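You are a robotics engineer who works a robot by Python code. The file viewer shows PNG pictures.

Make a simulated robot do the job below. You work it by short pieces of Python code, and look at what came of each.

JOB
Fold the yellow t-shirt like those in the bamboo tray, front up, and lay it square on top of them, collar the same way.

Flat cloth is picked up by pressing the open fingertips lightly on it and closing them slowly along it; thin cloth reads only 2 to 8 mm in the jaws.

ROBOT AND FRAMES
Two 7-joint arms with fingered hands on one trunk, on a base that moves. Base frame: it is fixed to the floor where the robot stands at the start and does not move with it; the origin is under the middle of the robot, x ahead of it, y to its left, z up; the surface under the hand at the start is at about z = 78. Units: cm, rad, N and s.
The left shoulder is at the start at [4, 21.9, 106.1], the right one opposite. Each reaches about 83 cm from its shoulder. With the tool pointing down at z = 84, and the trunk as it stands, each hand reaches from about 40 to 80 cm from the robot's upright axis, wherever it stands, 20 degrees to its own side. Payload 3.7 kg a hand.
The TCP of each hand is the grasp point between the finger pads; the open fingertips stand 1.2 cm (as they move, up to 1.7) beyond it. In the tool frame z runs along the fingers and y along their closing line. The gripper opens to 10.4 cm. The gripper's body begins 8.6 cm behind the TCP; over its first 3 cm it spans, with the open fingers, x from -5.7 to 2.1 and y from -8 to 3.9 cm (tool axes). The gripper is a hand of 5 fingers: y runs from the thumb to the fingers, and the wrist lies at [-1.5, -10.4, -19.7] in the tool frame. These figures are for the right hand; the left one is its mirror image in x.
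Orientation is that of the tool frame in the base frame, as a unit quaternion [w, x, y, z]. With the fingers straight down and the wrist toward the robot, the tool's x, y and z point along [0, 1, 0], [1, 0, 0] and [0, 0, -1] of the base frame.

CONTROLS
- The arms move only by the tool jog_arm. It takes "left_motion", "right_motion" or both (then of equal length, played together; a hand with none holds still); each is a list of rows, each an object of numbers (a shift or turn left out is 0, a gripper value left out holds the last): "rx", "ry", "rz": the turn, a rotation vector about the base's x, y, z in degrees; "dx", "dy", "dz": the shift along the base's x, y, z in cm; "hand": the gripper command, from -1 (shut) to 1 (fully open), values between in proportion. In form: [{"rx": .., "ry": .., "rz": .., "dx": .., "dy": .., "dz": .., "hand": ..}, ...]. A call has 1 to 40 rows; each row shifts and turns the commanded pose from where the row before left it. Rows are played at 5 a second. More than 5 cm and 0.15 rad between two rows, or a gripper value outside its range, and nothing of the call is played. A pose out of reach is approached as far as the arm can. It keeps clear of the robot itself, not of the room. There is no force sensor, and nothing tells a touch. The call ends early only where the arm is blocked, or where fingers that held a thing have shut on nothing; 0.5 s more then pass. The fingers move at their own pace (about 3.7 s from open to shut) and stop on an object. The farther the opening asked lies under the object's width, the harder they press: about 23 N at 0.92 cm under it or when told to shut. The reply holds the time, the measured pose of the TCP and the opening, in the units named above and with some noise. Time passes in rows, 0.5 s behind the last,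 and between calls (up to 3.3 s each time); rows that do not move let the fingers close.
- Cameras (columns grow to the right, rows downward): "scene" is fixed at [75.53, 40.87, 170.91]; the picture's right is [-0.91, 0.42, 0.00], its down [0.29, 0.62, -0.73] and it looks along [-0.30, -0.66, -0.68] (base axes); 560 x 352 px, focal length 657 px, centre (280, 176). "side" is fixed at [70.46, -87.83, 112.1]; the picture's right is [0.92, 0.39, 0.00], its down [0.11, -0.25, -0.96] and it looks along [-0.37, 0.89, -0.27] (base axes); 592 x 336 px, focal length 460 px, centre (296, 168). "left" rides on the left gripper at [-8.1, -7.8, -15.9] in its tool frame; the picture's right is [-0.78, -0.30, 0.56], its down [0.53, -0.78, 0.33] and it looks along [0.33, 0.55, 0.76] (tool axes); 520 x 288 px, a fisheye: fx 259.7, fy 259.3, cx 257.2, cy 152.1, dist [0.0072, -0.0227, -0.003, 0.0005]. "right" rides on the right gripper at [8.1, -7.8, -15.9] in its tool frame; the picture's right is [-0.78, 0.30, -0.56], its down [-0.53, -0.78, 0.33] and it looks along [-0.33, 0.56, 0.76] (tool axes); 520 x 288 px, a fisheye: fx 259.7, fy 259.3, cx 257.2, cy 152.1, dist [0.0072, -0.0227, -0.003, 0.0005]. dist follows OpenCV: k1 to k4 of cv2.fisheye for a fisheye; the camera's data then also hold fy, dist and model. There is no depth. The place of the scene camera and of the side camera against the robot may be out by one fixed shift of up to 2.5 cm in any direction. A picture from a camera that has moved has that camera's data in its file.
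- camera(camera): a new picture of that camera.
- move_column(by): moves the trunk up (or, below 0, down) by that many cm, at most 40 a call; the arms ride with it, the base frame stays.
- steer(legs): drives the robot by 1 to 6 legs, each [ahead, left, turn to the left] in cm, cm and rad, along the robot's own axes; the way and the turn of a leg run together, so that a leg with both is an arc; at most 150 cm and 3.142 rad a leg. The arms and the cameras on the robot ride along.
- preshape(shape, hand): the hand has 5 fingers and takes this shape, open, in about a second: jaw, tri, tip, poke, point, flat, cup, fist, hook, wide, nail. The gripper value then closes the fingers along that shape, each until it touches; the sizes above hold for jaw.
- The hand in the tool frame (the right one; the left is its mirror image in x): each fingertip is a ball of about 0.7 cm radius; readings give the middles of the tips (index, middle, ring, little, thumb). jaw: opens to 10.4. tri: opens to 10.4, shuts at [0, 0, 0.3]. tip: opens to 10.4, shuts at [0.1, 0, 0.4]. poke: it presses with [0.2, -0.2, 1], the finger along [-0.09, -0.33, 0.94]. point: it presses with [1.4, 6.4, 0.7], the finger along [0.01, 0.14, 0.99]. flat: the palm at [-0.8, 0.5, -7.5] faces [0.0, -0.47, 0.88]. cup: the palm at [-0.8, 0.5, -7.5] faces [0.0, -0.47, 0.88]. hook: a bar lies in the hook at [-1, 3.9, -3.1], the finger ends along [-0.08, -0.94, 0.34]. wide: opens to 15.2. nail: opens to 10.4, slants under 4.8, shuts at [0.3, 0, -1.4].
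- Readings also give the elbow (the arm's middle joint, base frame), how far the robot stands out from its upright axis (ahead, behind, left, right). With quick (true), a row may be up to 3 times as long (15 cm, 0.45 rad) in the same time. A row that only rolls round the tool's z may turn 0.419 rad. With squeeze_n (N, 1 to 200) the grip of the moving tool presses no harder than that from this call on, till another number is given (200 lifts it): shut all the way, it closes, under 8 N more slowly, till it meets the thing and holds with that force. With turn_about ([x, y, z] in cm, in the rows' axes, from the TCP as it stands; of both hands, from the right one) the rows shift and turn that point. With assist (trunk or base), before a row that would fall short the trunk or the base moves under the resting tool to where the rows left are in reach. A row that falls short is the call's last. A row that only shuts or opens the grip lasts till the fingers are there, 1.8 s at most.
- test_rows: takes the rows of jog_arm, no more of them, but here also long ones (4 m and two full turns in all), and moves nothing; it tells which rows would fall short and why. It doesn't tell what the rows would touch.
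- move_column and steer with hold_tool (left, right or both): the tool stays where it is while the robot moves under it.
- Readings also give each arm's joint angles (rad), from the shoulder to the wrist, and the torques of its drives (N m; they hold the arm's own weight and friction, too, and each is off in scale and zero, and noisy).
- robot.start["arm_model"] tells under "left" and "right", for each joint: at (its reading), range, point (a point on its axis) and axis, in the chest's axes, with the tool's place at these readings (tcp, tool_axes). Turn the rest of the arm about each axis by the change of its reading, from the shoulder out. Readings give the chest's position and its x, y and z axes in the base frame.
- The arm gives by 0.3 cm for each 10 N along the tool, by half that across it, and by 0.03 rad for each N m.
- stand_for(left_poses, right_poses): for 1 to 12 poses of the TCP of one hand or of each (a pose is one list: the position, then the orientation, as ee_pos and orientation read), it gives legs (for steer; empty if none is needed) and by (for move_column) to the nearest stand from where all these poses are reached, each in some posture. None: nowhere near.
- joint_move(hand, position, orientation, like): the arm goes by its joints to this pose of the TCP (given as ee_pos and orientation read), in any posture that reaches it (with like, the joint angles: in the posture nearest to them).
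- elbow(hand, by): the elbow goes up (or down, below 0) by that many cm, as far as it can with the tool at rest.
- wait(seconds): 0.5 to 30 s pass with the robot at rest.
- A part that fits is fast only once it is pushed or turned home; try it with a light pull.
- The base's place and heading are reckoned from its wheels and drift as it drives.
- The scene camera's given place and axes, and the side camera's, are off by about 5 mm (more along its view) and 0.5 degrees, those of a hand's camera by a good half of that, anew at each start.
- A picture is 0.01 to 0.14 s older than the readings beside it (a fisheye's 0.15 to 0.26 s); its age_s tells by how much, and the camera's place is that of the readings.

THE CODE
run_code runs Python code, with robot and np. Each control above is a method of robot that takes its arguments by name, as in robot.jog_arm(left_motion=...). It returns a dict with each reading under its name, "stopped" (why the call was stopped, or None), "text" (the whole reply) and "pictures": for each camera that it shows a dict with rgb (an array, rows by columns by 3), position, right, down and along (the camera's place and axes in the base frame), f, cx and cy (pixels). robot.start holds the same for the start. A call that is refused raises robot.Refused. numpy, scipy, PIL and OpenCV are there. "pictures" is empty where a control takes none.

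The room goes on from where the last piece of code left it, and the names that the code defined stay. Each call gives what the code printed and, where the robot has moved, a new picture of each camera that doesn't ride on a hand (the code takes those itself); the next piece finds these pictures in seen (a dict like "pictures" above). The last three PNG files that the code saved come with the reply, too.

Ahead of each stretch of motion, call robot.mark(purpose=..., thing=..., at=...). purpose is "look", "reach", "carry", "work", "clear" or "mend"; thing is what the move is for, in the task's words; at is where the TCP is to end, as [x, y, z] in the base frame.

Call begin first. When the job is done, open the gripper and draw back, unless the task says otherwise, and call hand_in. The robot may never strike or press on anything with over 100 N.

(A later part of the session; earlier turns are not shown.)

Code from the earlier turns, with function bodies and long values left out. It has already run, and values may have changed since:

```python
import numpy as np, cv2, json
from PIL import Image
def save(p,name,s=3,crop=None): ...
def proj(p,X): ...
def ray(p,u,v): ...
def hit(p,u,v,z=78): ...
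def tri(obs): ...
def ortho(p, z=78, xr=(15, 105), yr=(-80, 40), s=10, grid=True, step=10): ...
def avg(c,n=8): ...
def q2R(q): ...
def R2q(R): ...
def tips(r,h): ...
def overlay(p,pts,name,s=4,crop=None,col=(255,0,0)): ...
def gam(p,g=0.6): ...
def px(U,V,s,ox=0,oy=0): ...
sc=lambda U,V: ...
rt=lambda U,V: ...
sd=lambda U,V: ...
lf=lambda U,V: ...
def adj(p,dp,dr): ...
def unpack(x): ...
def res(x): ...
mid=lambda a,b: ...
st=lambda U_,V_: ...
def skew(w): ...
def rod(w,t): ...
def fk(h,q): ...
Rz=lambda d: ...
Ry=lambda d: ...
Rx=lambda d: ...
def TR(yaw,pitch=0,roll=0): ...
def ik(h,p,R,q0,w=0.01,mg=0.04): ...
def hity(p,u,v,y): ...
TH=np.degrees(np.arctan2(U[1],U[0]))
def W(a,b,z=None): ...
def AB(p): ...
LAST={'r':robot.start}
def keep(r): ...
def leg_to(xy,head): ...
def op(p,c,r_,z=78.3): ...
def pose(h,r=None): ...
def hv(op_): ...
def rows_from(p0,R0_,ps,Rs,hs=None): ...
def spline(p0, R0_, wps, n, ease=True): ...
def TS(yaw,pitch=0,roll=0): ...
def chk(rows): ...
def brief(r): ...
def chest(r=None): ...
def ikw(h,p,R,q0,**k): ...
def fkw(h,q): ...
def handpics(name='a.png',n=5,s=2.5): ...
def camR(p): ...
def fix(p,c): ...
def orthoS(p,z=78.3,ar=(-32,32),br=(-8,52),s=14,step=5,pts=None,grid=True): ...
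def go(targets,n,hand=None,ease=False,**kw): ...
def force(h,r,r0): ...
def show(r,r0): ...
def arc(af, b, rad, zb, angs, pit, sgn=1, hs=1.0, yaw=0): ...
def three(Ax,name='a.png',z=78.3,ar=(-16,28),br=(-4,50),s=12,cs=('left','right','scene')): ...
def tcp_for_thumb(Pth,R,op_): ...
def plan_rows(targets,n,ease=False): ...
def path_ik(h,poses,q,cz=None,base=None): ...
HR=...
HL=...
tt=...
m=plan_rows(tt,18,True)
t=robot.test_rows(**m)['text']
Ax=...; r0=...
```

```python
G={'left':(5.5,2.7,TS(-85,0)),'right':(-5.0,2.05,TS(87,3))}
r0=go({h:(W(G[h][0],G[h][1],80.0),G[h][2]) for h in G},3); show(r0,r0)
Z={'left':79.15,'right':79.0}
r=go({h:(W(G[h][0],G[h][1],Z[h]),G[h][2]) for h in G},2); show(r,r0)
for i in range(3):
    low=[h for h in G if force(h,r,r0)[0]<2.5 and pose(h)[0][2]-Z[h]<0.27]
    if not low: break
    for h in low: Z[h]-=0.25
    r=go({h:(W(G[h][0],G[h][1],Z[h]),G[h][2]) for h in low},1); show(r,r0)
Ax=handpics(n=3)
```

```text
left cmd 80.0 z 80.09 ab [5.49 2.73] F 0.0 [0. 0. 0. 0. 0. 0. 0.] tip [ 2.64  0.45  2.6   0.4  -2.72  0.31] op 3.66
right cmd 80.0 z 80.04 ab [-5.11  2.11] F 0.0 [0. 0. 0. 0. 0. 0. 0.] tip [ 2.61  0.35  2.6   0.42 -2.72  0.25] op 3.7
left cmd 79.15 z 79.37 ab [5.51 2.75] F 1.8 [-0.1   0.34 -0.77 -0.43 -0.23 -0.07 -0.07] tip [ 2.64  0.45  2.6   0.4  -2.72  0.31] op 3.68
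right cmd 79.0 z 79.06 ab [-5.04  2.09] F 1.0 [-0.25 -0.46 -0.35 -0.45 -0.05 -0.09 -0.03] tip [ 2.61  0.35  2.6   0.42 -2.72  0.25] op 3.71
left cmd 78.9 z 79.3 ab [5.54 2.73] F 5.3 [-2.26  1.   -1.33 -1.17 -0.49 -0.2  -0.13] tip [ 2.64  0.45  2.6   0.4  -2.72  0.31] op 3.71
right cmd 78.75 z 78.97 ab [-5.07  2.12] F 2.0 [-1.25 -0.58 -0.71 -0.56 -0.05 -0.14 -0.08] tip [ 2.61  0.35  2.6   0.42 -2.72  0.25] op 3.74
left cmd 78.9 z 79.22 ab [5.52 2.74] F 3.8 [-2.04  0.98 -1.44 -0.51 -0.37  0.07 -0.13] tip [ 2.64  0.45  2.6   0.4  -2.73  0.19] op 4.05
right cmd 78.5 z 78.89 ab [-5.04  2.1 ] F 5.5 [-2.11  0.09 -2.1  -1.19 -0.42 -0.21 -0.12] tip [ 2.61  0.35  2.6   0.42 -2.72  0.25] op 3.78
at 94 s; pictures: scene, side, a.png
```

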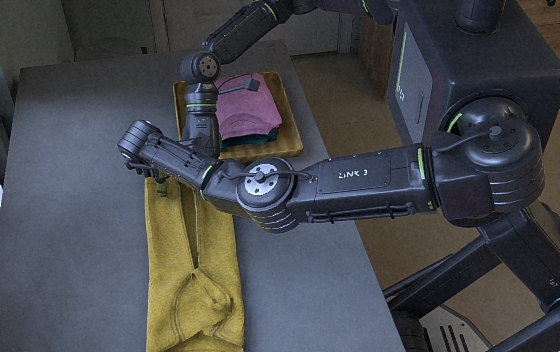

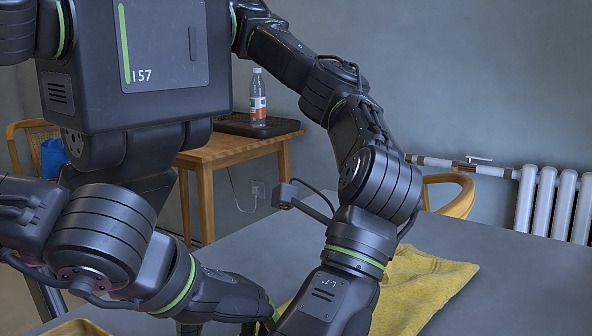

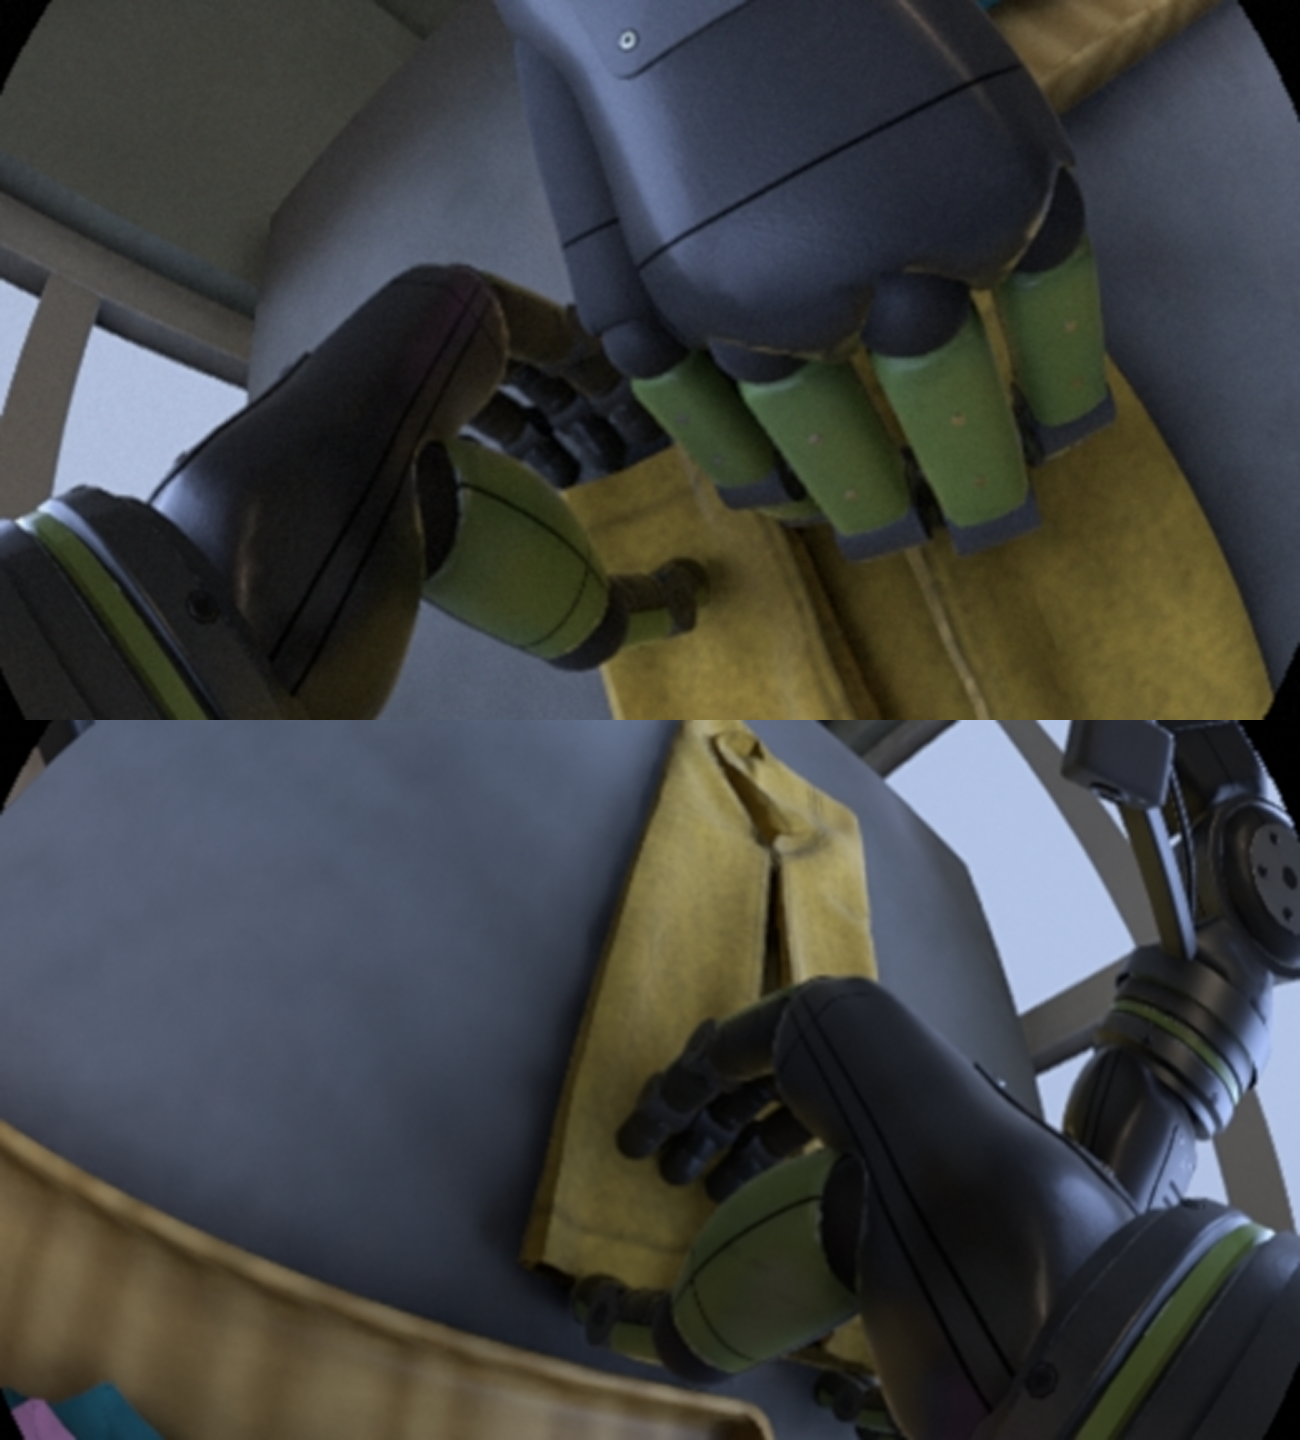

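```python
robot.mark(purpose='work',thing='fold the hem of the yellow t-shirt up to the collar',at=W(-7,40.5,82).round(1).tolist())
r=go({'left':[(0.7,W(5.4,4.3,78.75),G['left'][2]),(1,W(5.4,4.4,78.8),G['left'][2])],
      'right':[(0.7,W(-4.95,3.65,78.55),G['right'][2]),(1,W(-4.95,3.75,78.6),G['right'][2])]},12,hand=[3.4,3.0,2.6,2.2,1.8,1.4,0,0,0,0,0,0],squeeze_n=10); show(r,r0)
print(r['left_fingertips'],r['right_fingertips'])
Ax=handpics(n=3)
```

```text
left cmd 78.8 z 79.13 ab [5.28 4.34] F 5.7 [-1.45  2.76 -1.42 -0.88 -0.68 -0.28 -0.02] tip [ 1.15  0.4   1.22  0.34 -0.59  0.1 ] op 1.09
right cmd 78.6 z 78.89 ab [-5.03  3.8 ] F 4.3 [-1.83 -0.59 -1.93 -0.24 -0.22 -0.32 -0.04] tip [ 1.05  0.23  1.04  0.31 -0.81  0.13] op 1.19
[[-0.57, 1.15, 0.4], [1.1, 1.22, 0.34], [2.79, 0.87, -0.05], [4.29, 1.0, -1.24], [-0.11, -0.59, 0.1]] [[0.57, 1.05, 0.23], [-1.01, 1.04, 0.31], [-2.86, 0.87, -0.01], [-4.28, 0.84, -1.15], [0.08, -0.81, 0.13]]
at 97 s; pictures: scene, side, a.png
```

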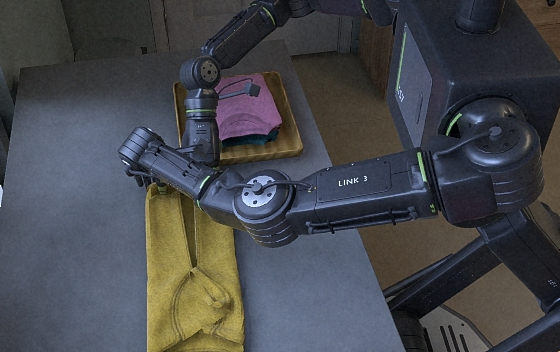

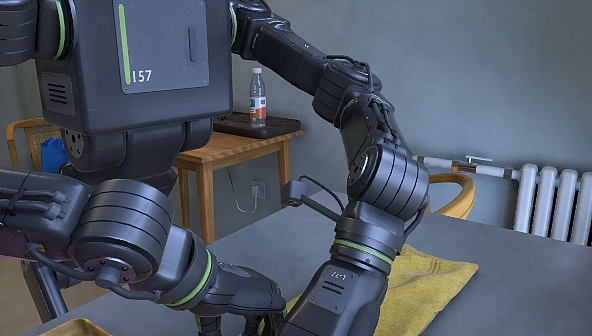

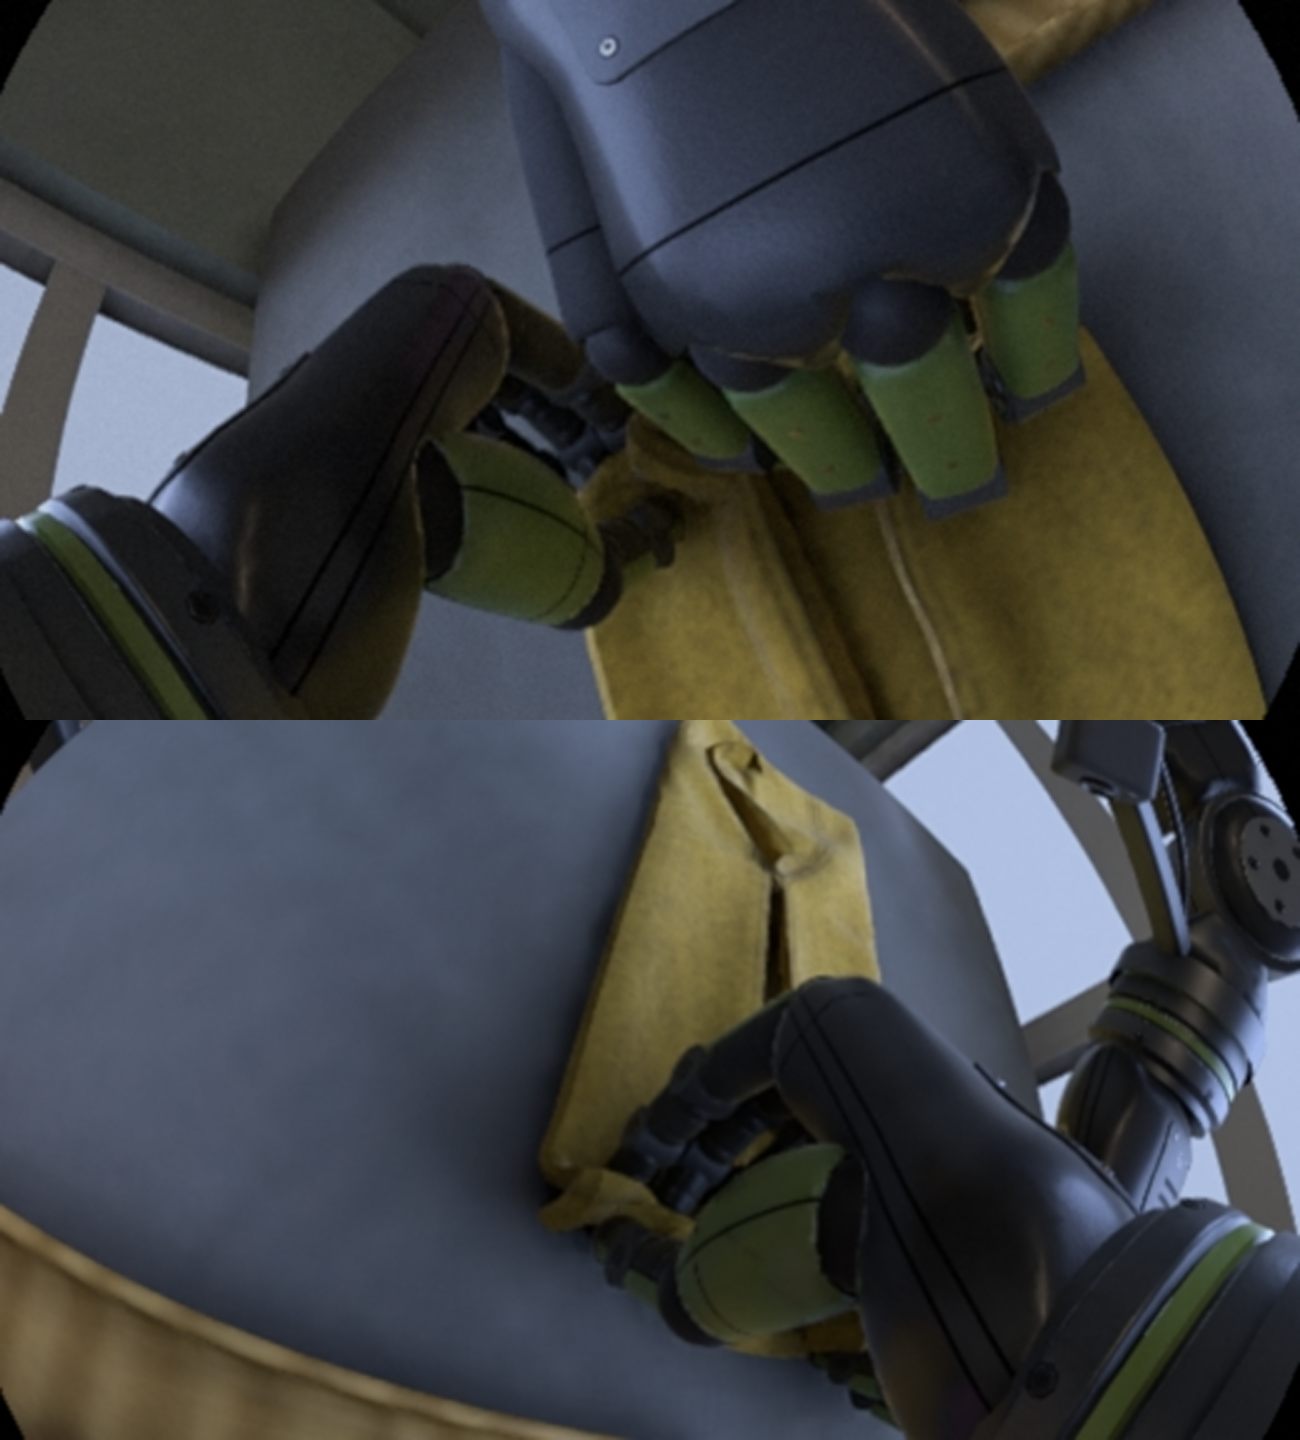

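```python
def hem_pose(h,b,z,f):
    # f: 0..1 share of the fold
    if h=='right': return W(-4.95-2.0*f,b,z),TS(87-3*f,3-23*f)
    return W(5.4-2.0*f,b+0.6,z+0.25),TS(-85-3*f,38*f)
full=[(5.0,83.5,.1),(9.3,90.3,.25),(15,94,.4),(22.3,95.4,.55),(31,93.6,.7),(37.5,88,.87),(40.3,82,1)]
print(robot.test_rows(**plan_rows({h:[((i+1)/7,*hem_pose(h,*w)) for i,w in enumerate(full)] for h in ['left','right']},28))['text'])
r=go({h:[(t,*hem_pose(h,*w)) for t,w in zip([0.33,0.7,1],full[:3])] for h in ['left','right']},13,ease=True); show(r,r0)
print(r['left_fingertips'],r['right_fingertips'])
Ax=handpics(n=3)
save(gam(Ax['scene'],0.8),'b.png',4,(70,90,330,352))
```

```text
every row is in reach
left fingertips at the last pose, as now bent (base frame): [[69.3, -19.4, 82.7], [70.9, -19.9, 82.7], [72.7, -19.9, 82.8], [74.3, -19.7, 83.8], [70.2, -18.1, 81.9]]
right fingertips at the last pose, as now bent (base frame): [[60.0, -14.6, 81.4], [61.5, -15.3, 81.4], [63.0, -16.2, 81.8], [64.6, -16.4, 82.9], [59.7, -16.4, 82.2]]
left cmd 94.25 z 94.3 ab [ 4.61 15.6 ] F -1.9 [ 0.64  3.18  1.97 -0.54 -0.05  0.29  0.01] tip [ 1.01  0.4   1.    0.38 -0.72  0.24] op 0.62
right cmd 94.0 z 94.1 ab [-5.81 15.13] F -1.7 [ 1.74 -2.7   0.52 -1.79 -0.21  0.17 -0.03] tip [ 1.05  0.23  1.13  0.22 -0.81  0.13] op 1.14
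[[-0.69, 1.01, 0.4], [1.1, 1.0, 0.38], [2.88, 0.47, -0.02], [4.3, 0.68, -1.21], [-0.11, -0.72, 0.24]] [[0.57, 1.05, 0.23], [-1.06, 1.13, 0.22], [-2.86, 0.87, -0.01], [-4.28, 0.84, -1.15], [0.08, -0.81, 0.13]]
at 101 s; pictures: scene, side, a.png, b.png
```

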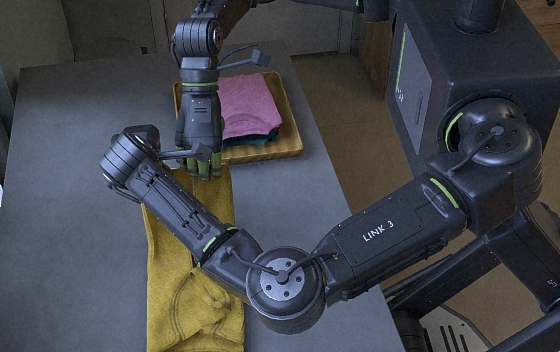

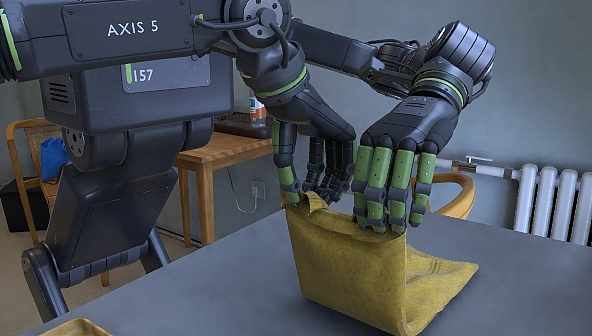

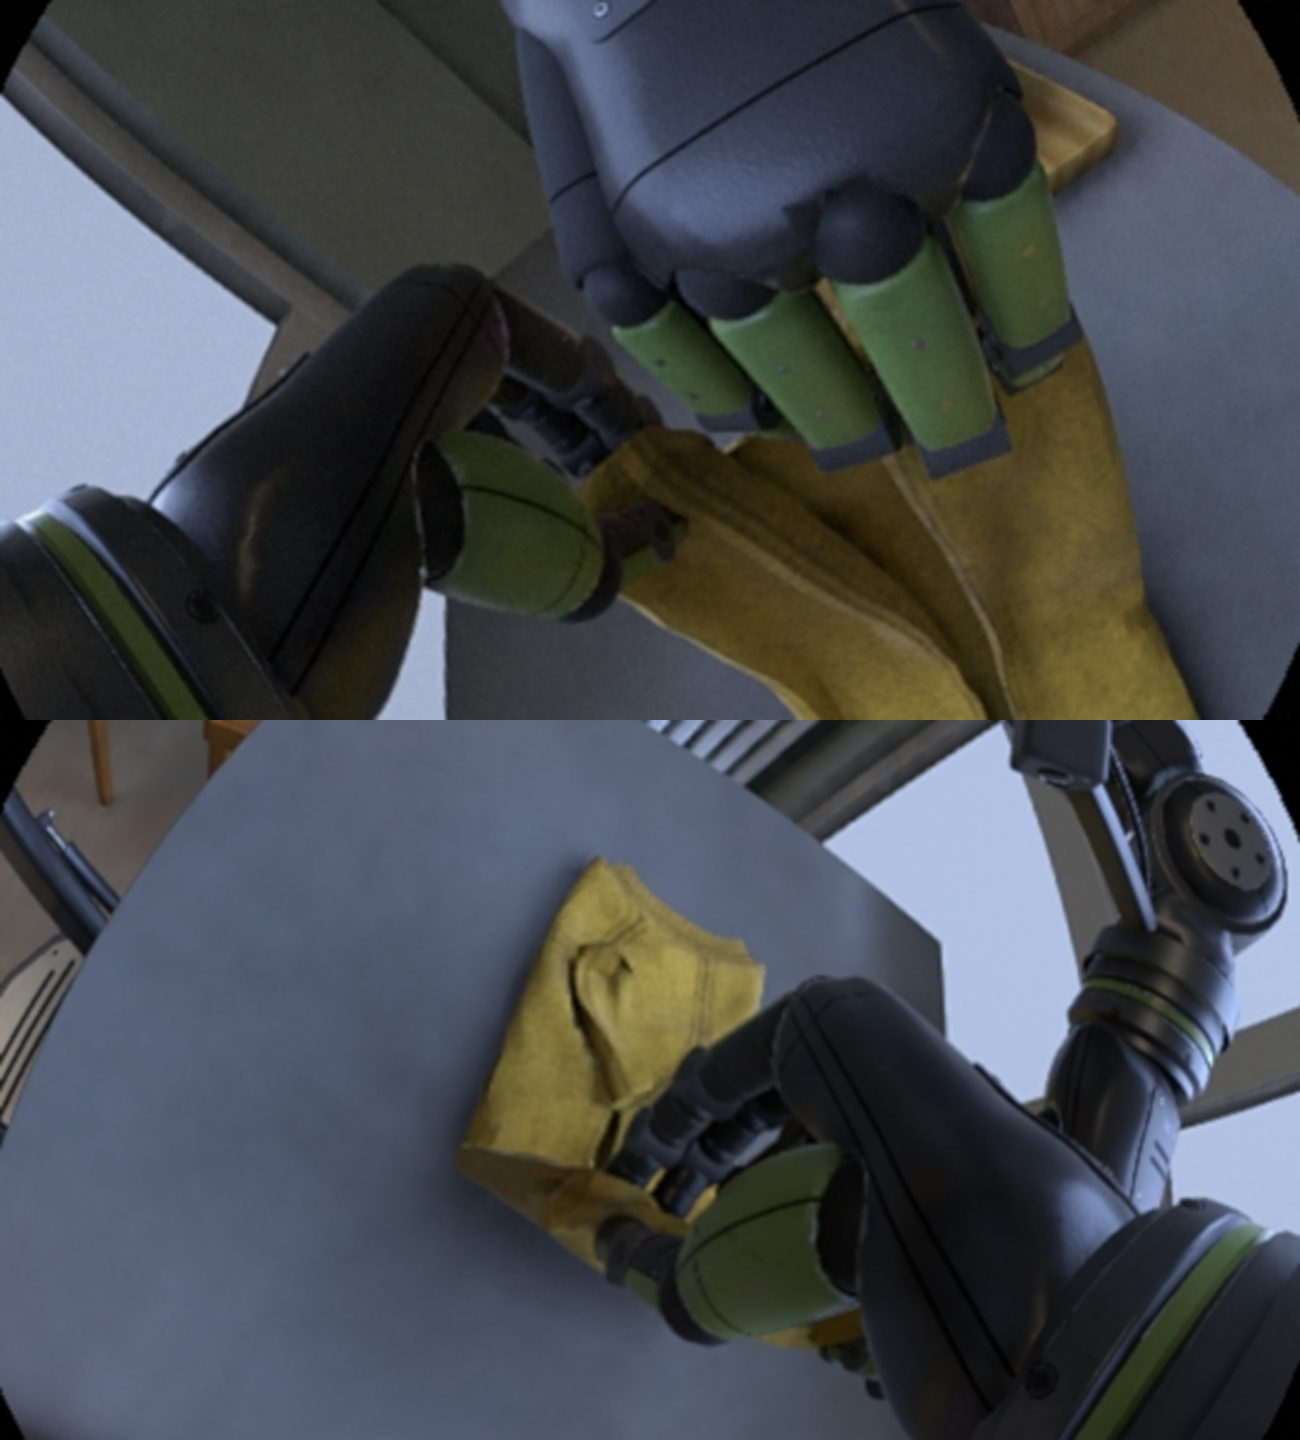

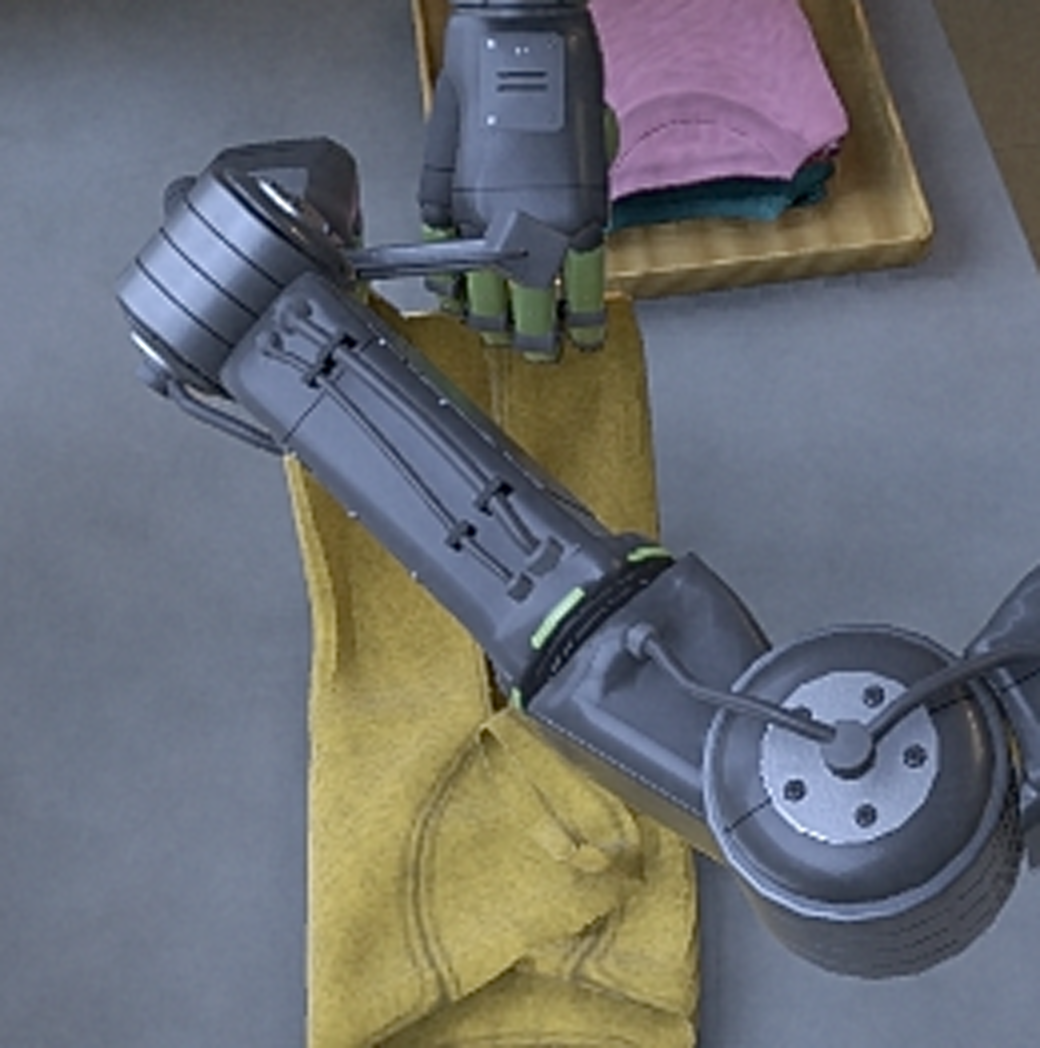

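```python
Image.fromarray(np.hstack([orthoS(gam(fix(Ax[c],c),.8),z=78.3,ar=(-16,14),br=(14,50),s=19) for c in ['right','side']])).save('a.png')
save(gam(Ax['side'],0.8),'b.png',5,(260,150,500,336))
```

```text
at 101 s; pictures: a.png, b.png
```

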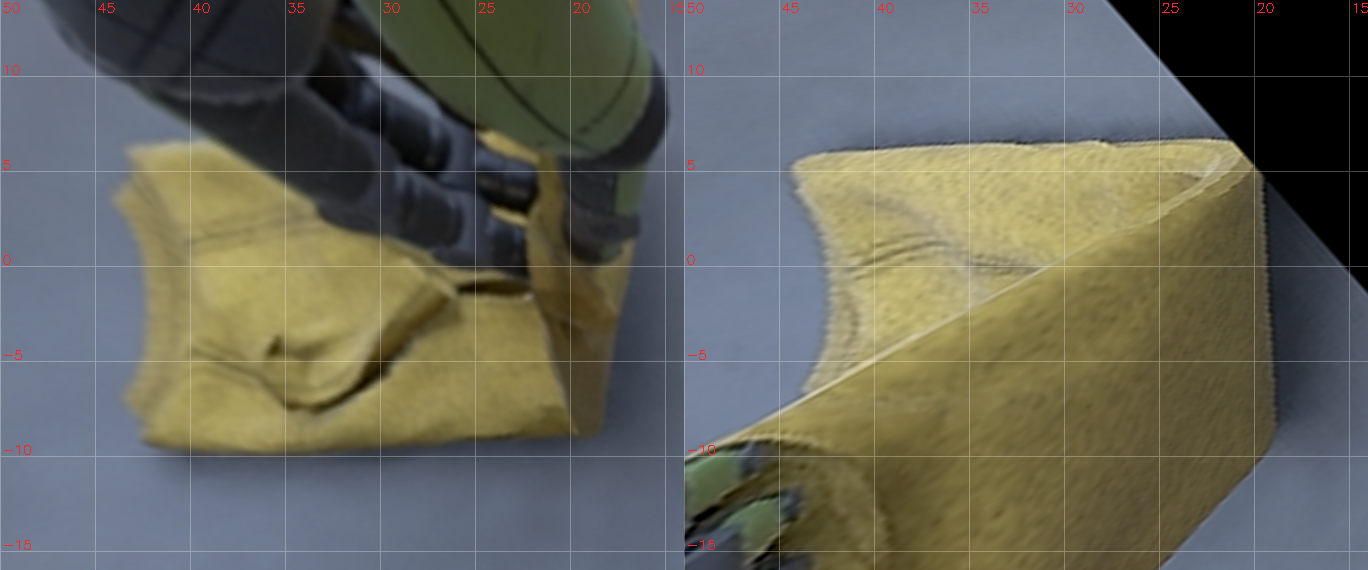

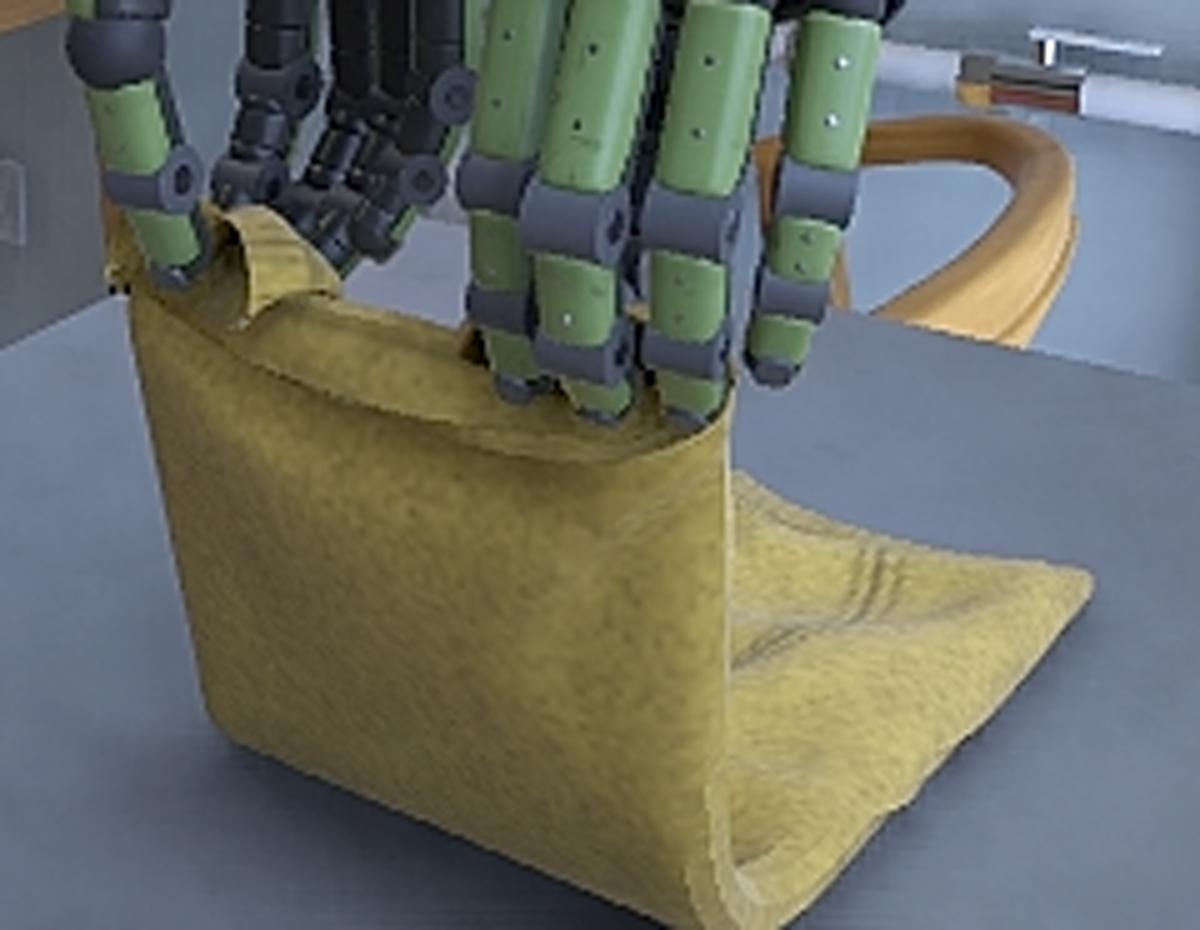

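```python
rest=[(22.3,95.4,.55),(30.5,93.5,.7),(36.7,88,.87),(39.2,82.6,1)]
r=go({h:[(t,*hem_pose(h,*w)) for t,w in zip([0.25,0.52,0.8,1],rest)] for h in ['left','right']},17,ease=True); show(r,r0)
print(r['left_fingertips'],r['right_fingertips'])
Ax=handpics(n=3)
three(Ax,'b.png',z=78.8,ar=(-16,14),br=(14,52),s=17)
save(gam(Ax['side'],0.8),'c.png',5,(280,170,520,336))
```

```text
left cmd 82.85 z 82.94 ab [ 3.42 39.85] F -1.6 [-2.59  8.86  0.57  0.68  0.45 -0.46  0.05] tip [ 1.01  0.4   1.    0.38 -0.65  0.14] op 0.61
right cmd 82.6 z 82.61 ab [-6.99 39.35] F -1.1 [ 1.97 -5.49 -0.89 -0.57 -0.3   0.02  0.03] tip [ 1.05  0.23  1.13  0.22 -0.79  0.06] op 1.13
[[-0.69, 1.01, 0.4], [1.1, 1.0, 0.38], [2.88, 0.47, -0.02], [4.3, 0.68, -1.21], [-0.1, -0.65, 0.14]] [[0.57, 1.05, 0.23], [-1.06, 1.13, 0.22], [-2.86, 0.87, -0.01], [-4.28, 0.84, -1.15], [-0.04, -0.79, 0.06]]
at 105 s; pictures: scene, side, a.png, b.png, c.png
```

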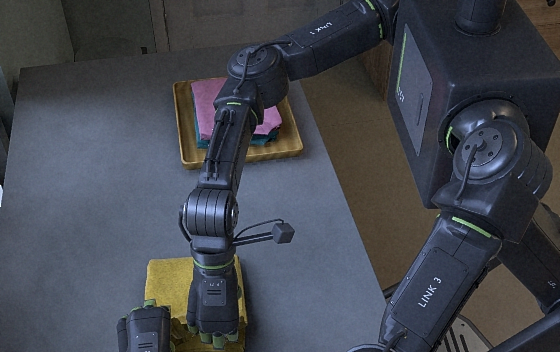

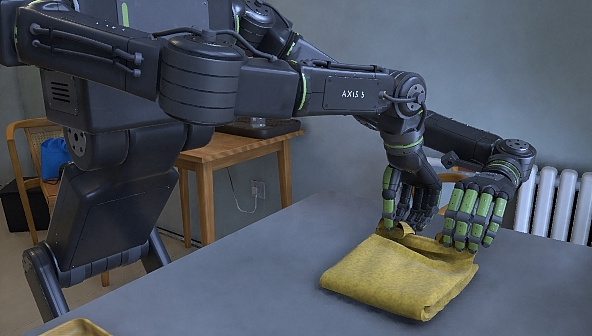

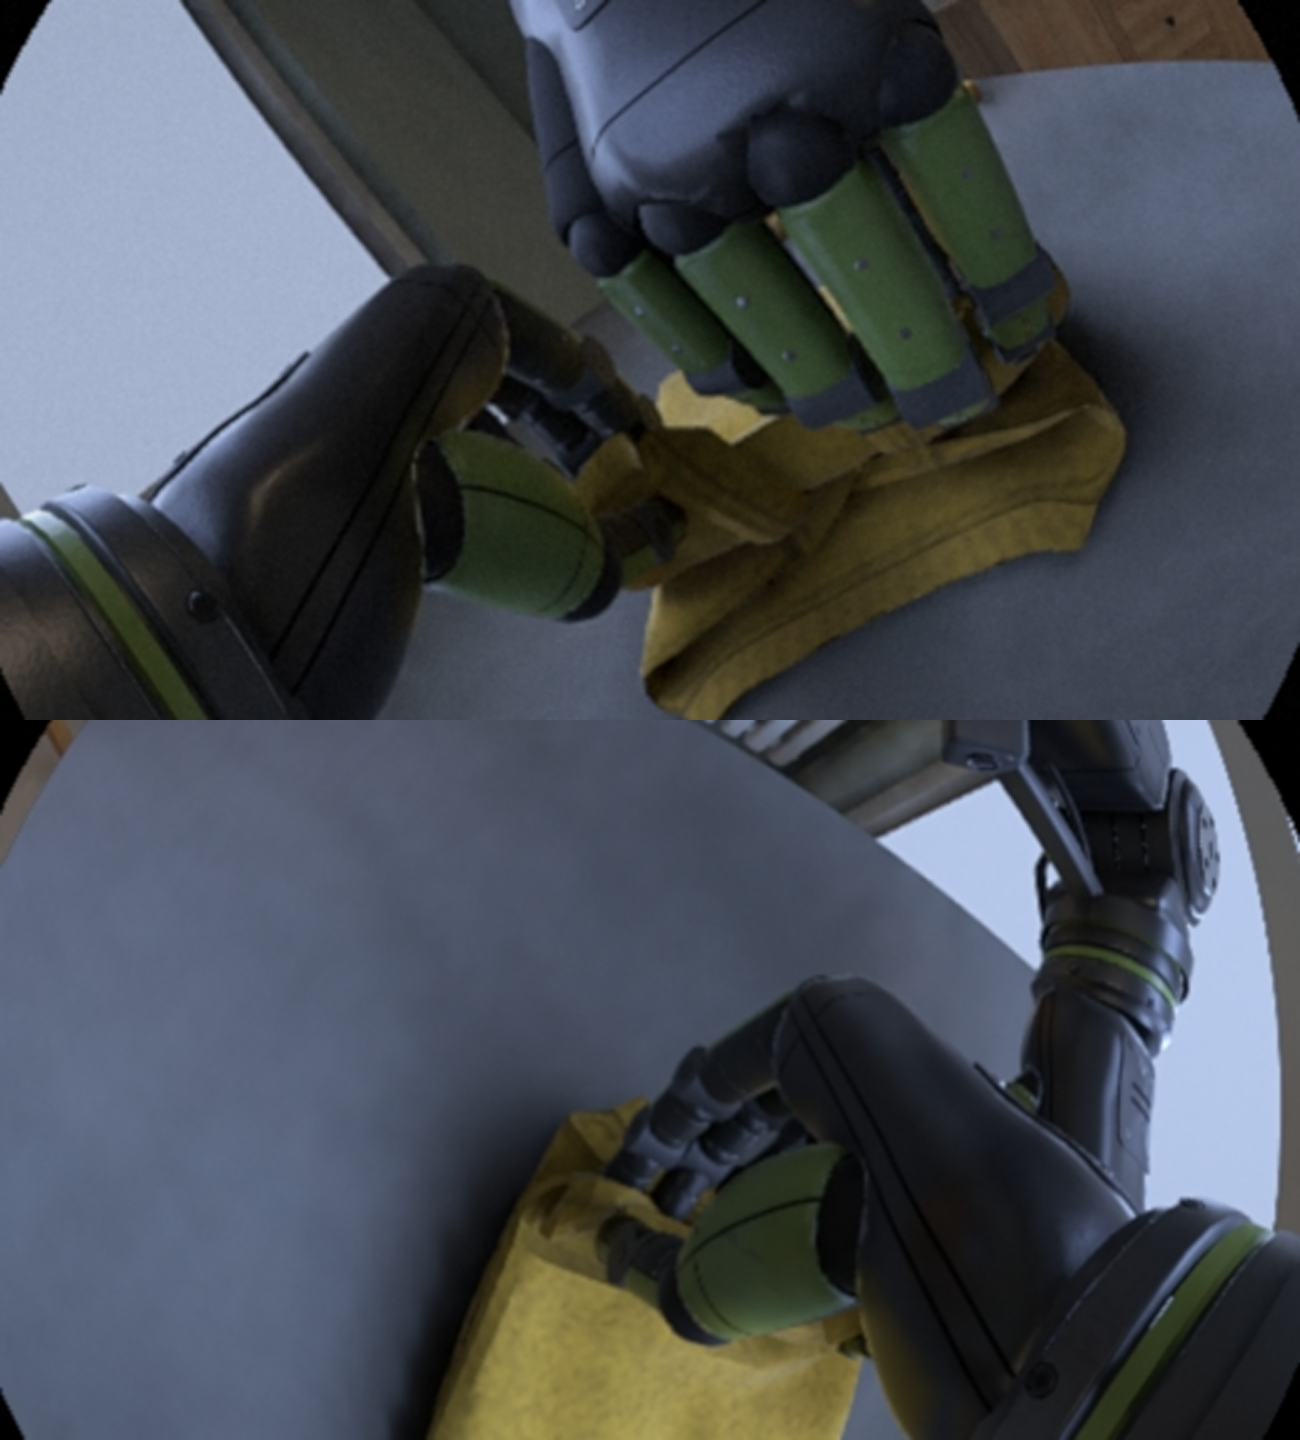

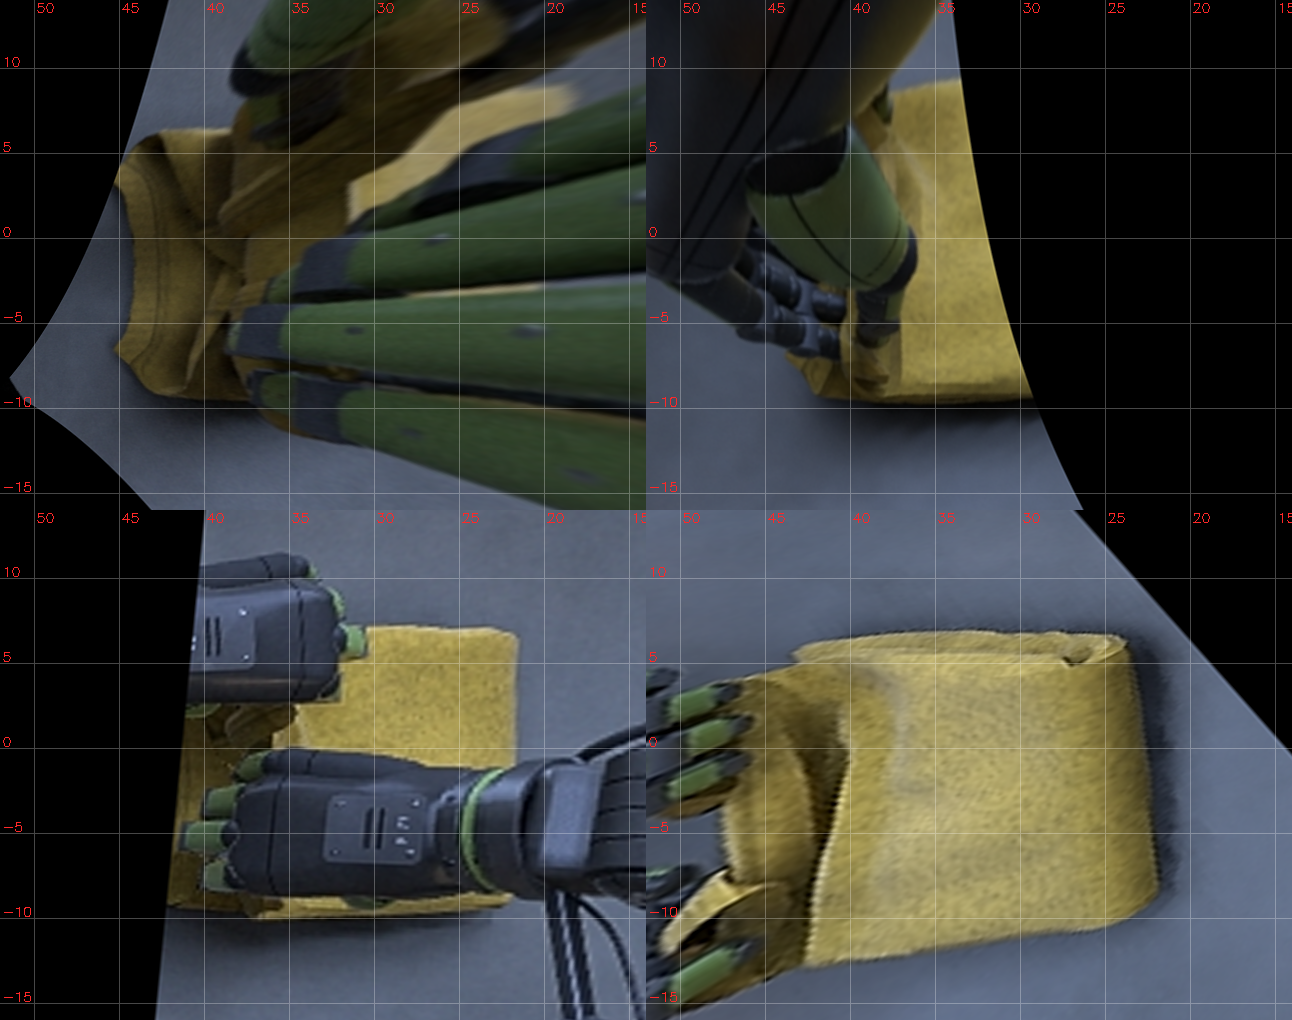

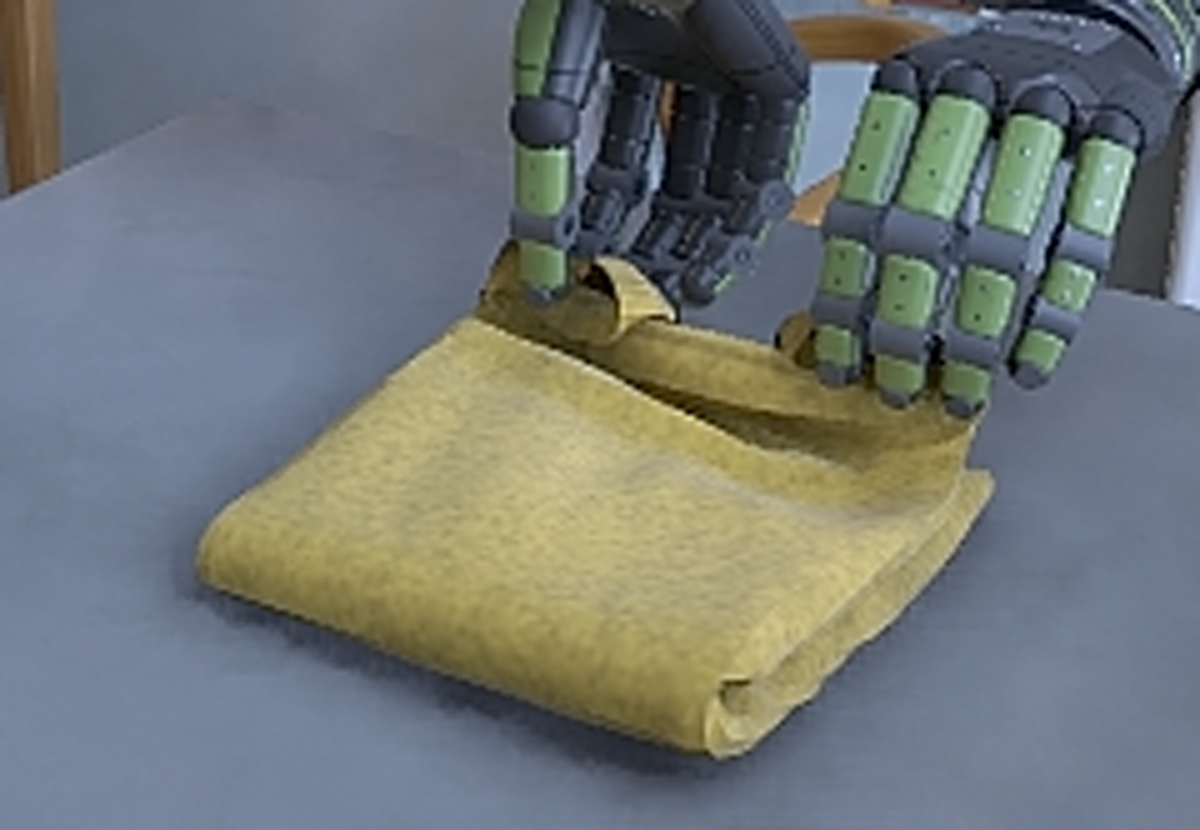

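```python
robot.mark(purpose='clear',thing='let go of the hem of the yellow t-shirt',at=W(-7,47,86).round(1).tolist())
tt={'right':[(0.13,W(-7.0,39.5,81.4),TS(84,-20)),(0.42,W(-6.8,41.0,81.4),TS(84,-10)),(0.85,W(-6.3,46.8,81.1),TS(82,2)),(1,W(-6.3,47.5,84.5),TS(82,4))],
    'left':[(0.13,W(3.4,40.1,81.7),TS(-88,38)),(0.42,W(3.2,41.8,81.9),TS(-88,17)),(0.85,W(2.9,47.6,81.6),TS(-88,-4)),(1,W(3.5,49.5,85),TS(-88,0))]}
t=robot.test_rows(**plan_rows(tt,20))['text']; print(t)
if 'fall short' not in t:
    r=go(tt,20,hand=[0,0]+[3.4]*18); show(r,r0)
    Ax=handpics(n=4)
    three(Ax,'b.png',z=79.3,ar=(-16,14),br=(14,52),s=17)
    save(gam(Ax['side'],0.8),'c.png',5,(280,170,520,336))
```

```text
every row is in reach
left fingertips at the last pose, as now bent (base frame): [[72.1, -11.1, 84.7], [73.8, -11.7, 84.7], [75.6, -11.7, 85.1], [77.0, -12.3, 86.3], [73.2, -9.8, 84.9]]
right fingertips at the last pose, as now bent (base frame): [[63.1, -7.8, 84.3], [64.6, -8.6, 84.4], [66.0, -9.6, 84.6], [67.3, -10.3, 85.8], [62.7, -9.8, 84.4]]
left cmd 85.0 z 85.15 ab [ 3.51 49.53] F 0.1 [-2.65  6.89  1.48 -1.09  0.05 -0.3   0.01] tip [ 2.41  0.39  2.42  0.39 -2.43  0.32] op 3.27
right cmd 84.5 z 84.55 ab [-6.37 47.65] F -2.5 [ 1.86 -6.1  -0.59  0.23 -0.45  0.4   0.01] tip [ 2.45  0.39  2.37  0.38 -2.54  0.22] op 3.25
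at 110 s; pictures: scene, side, a.png, b.png, c.png
```

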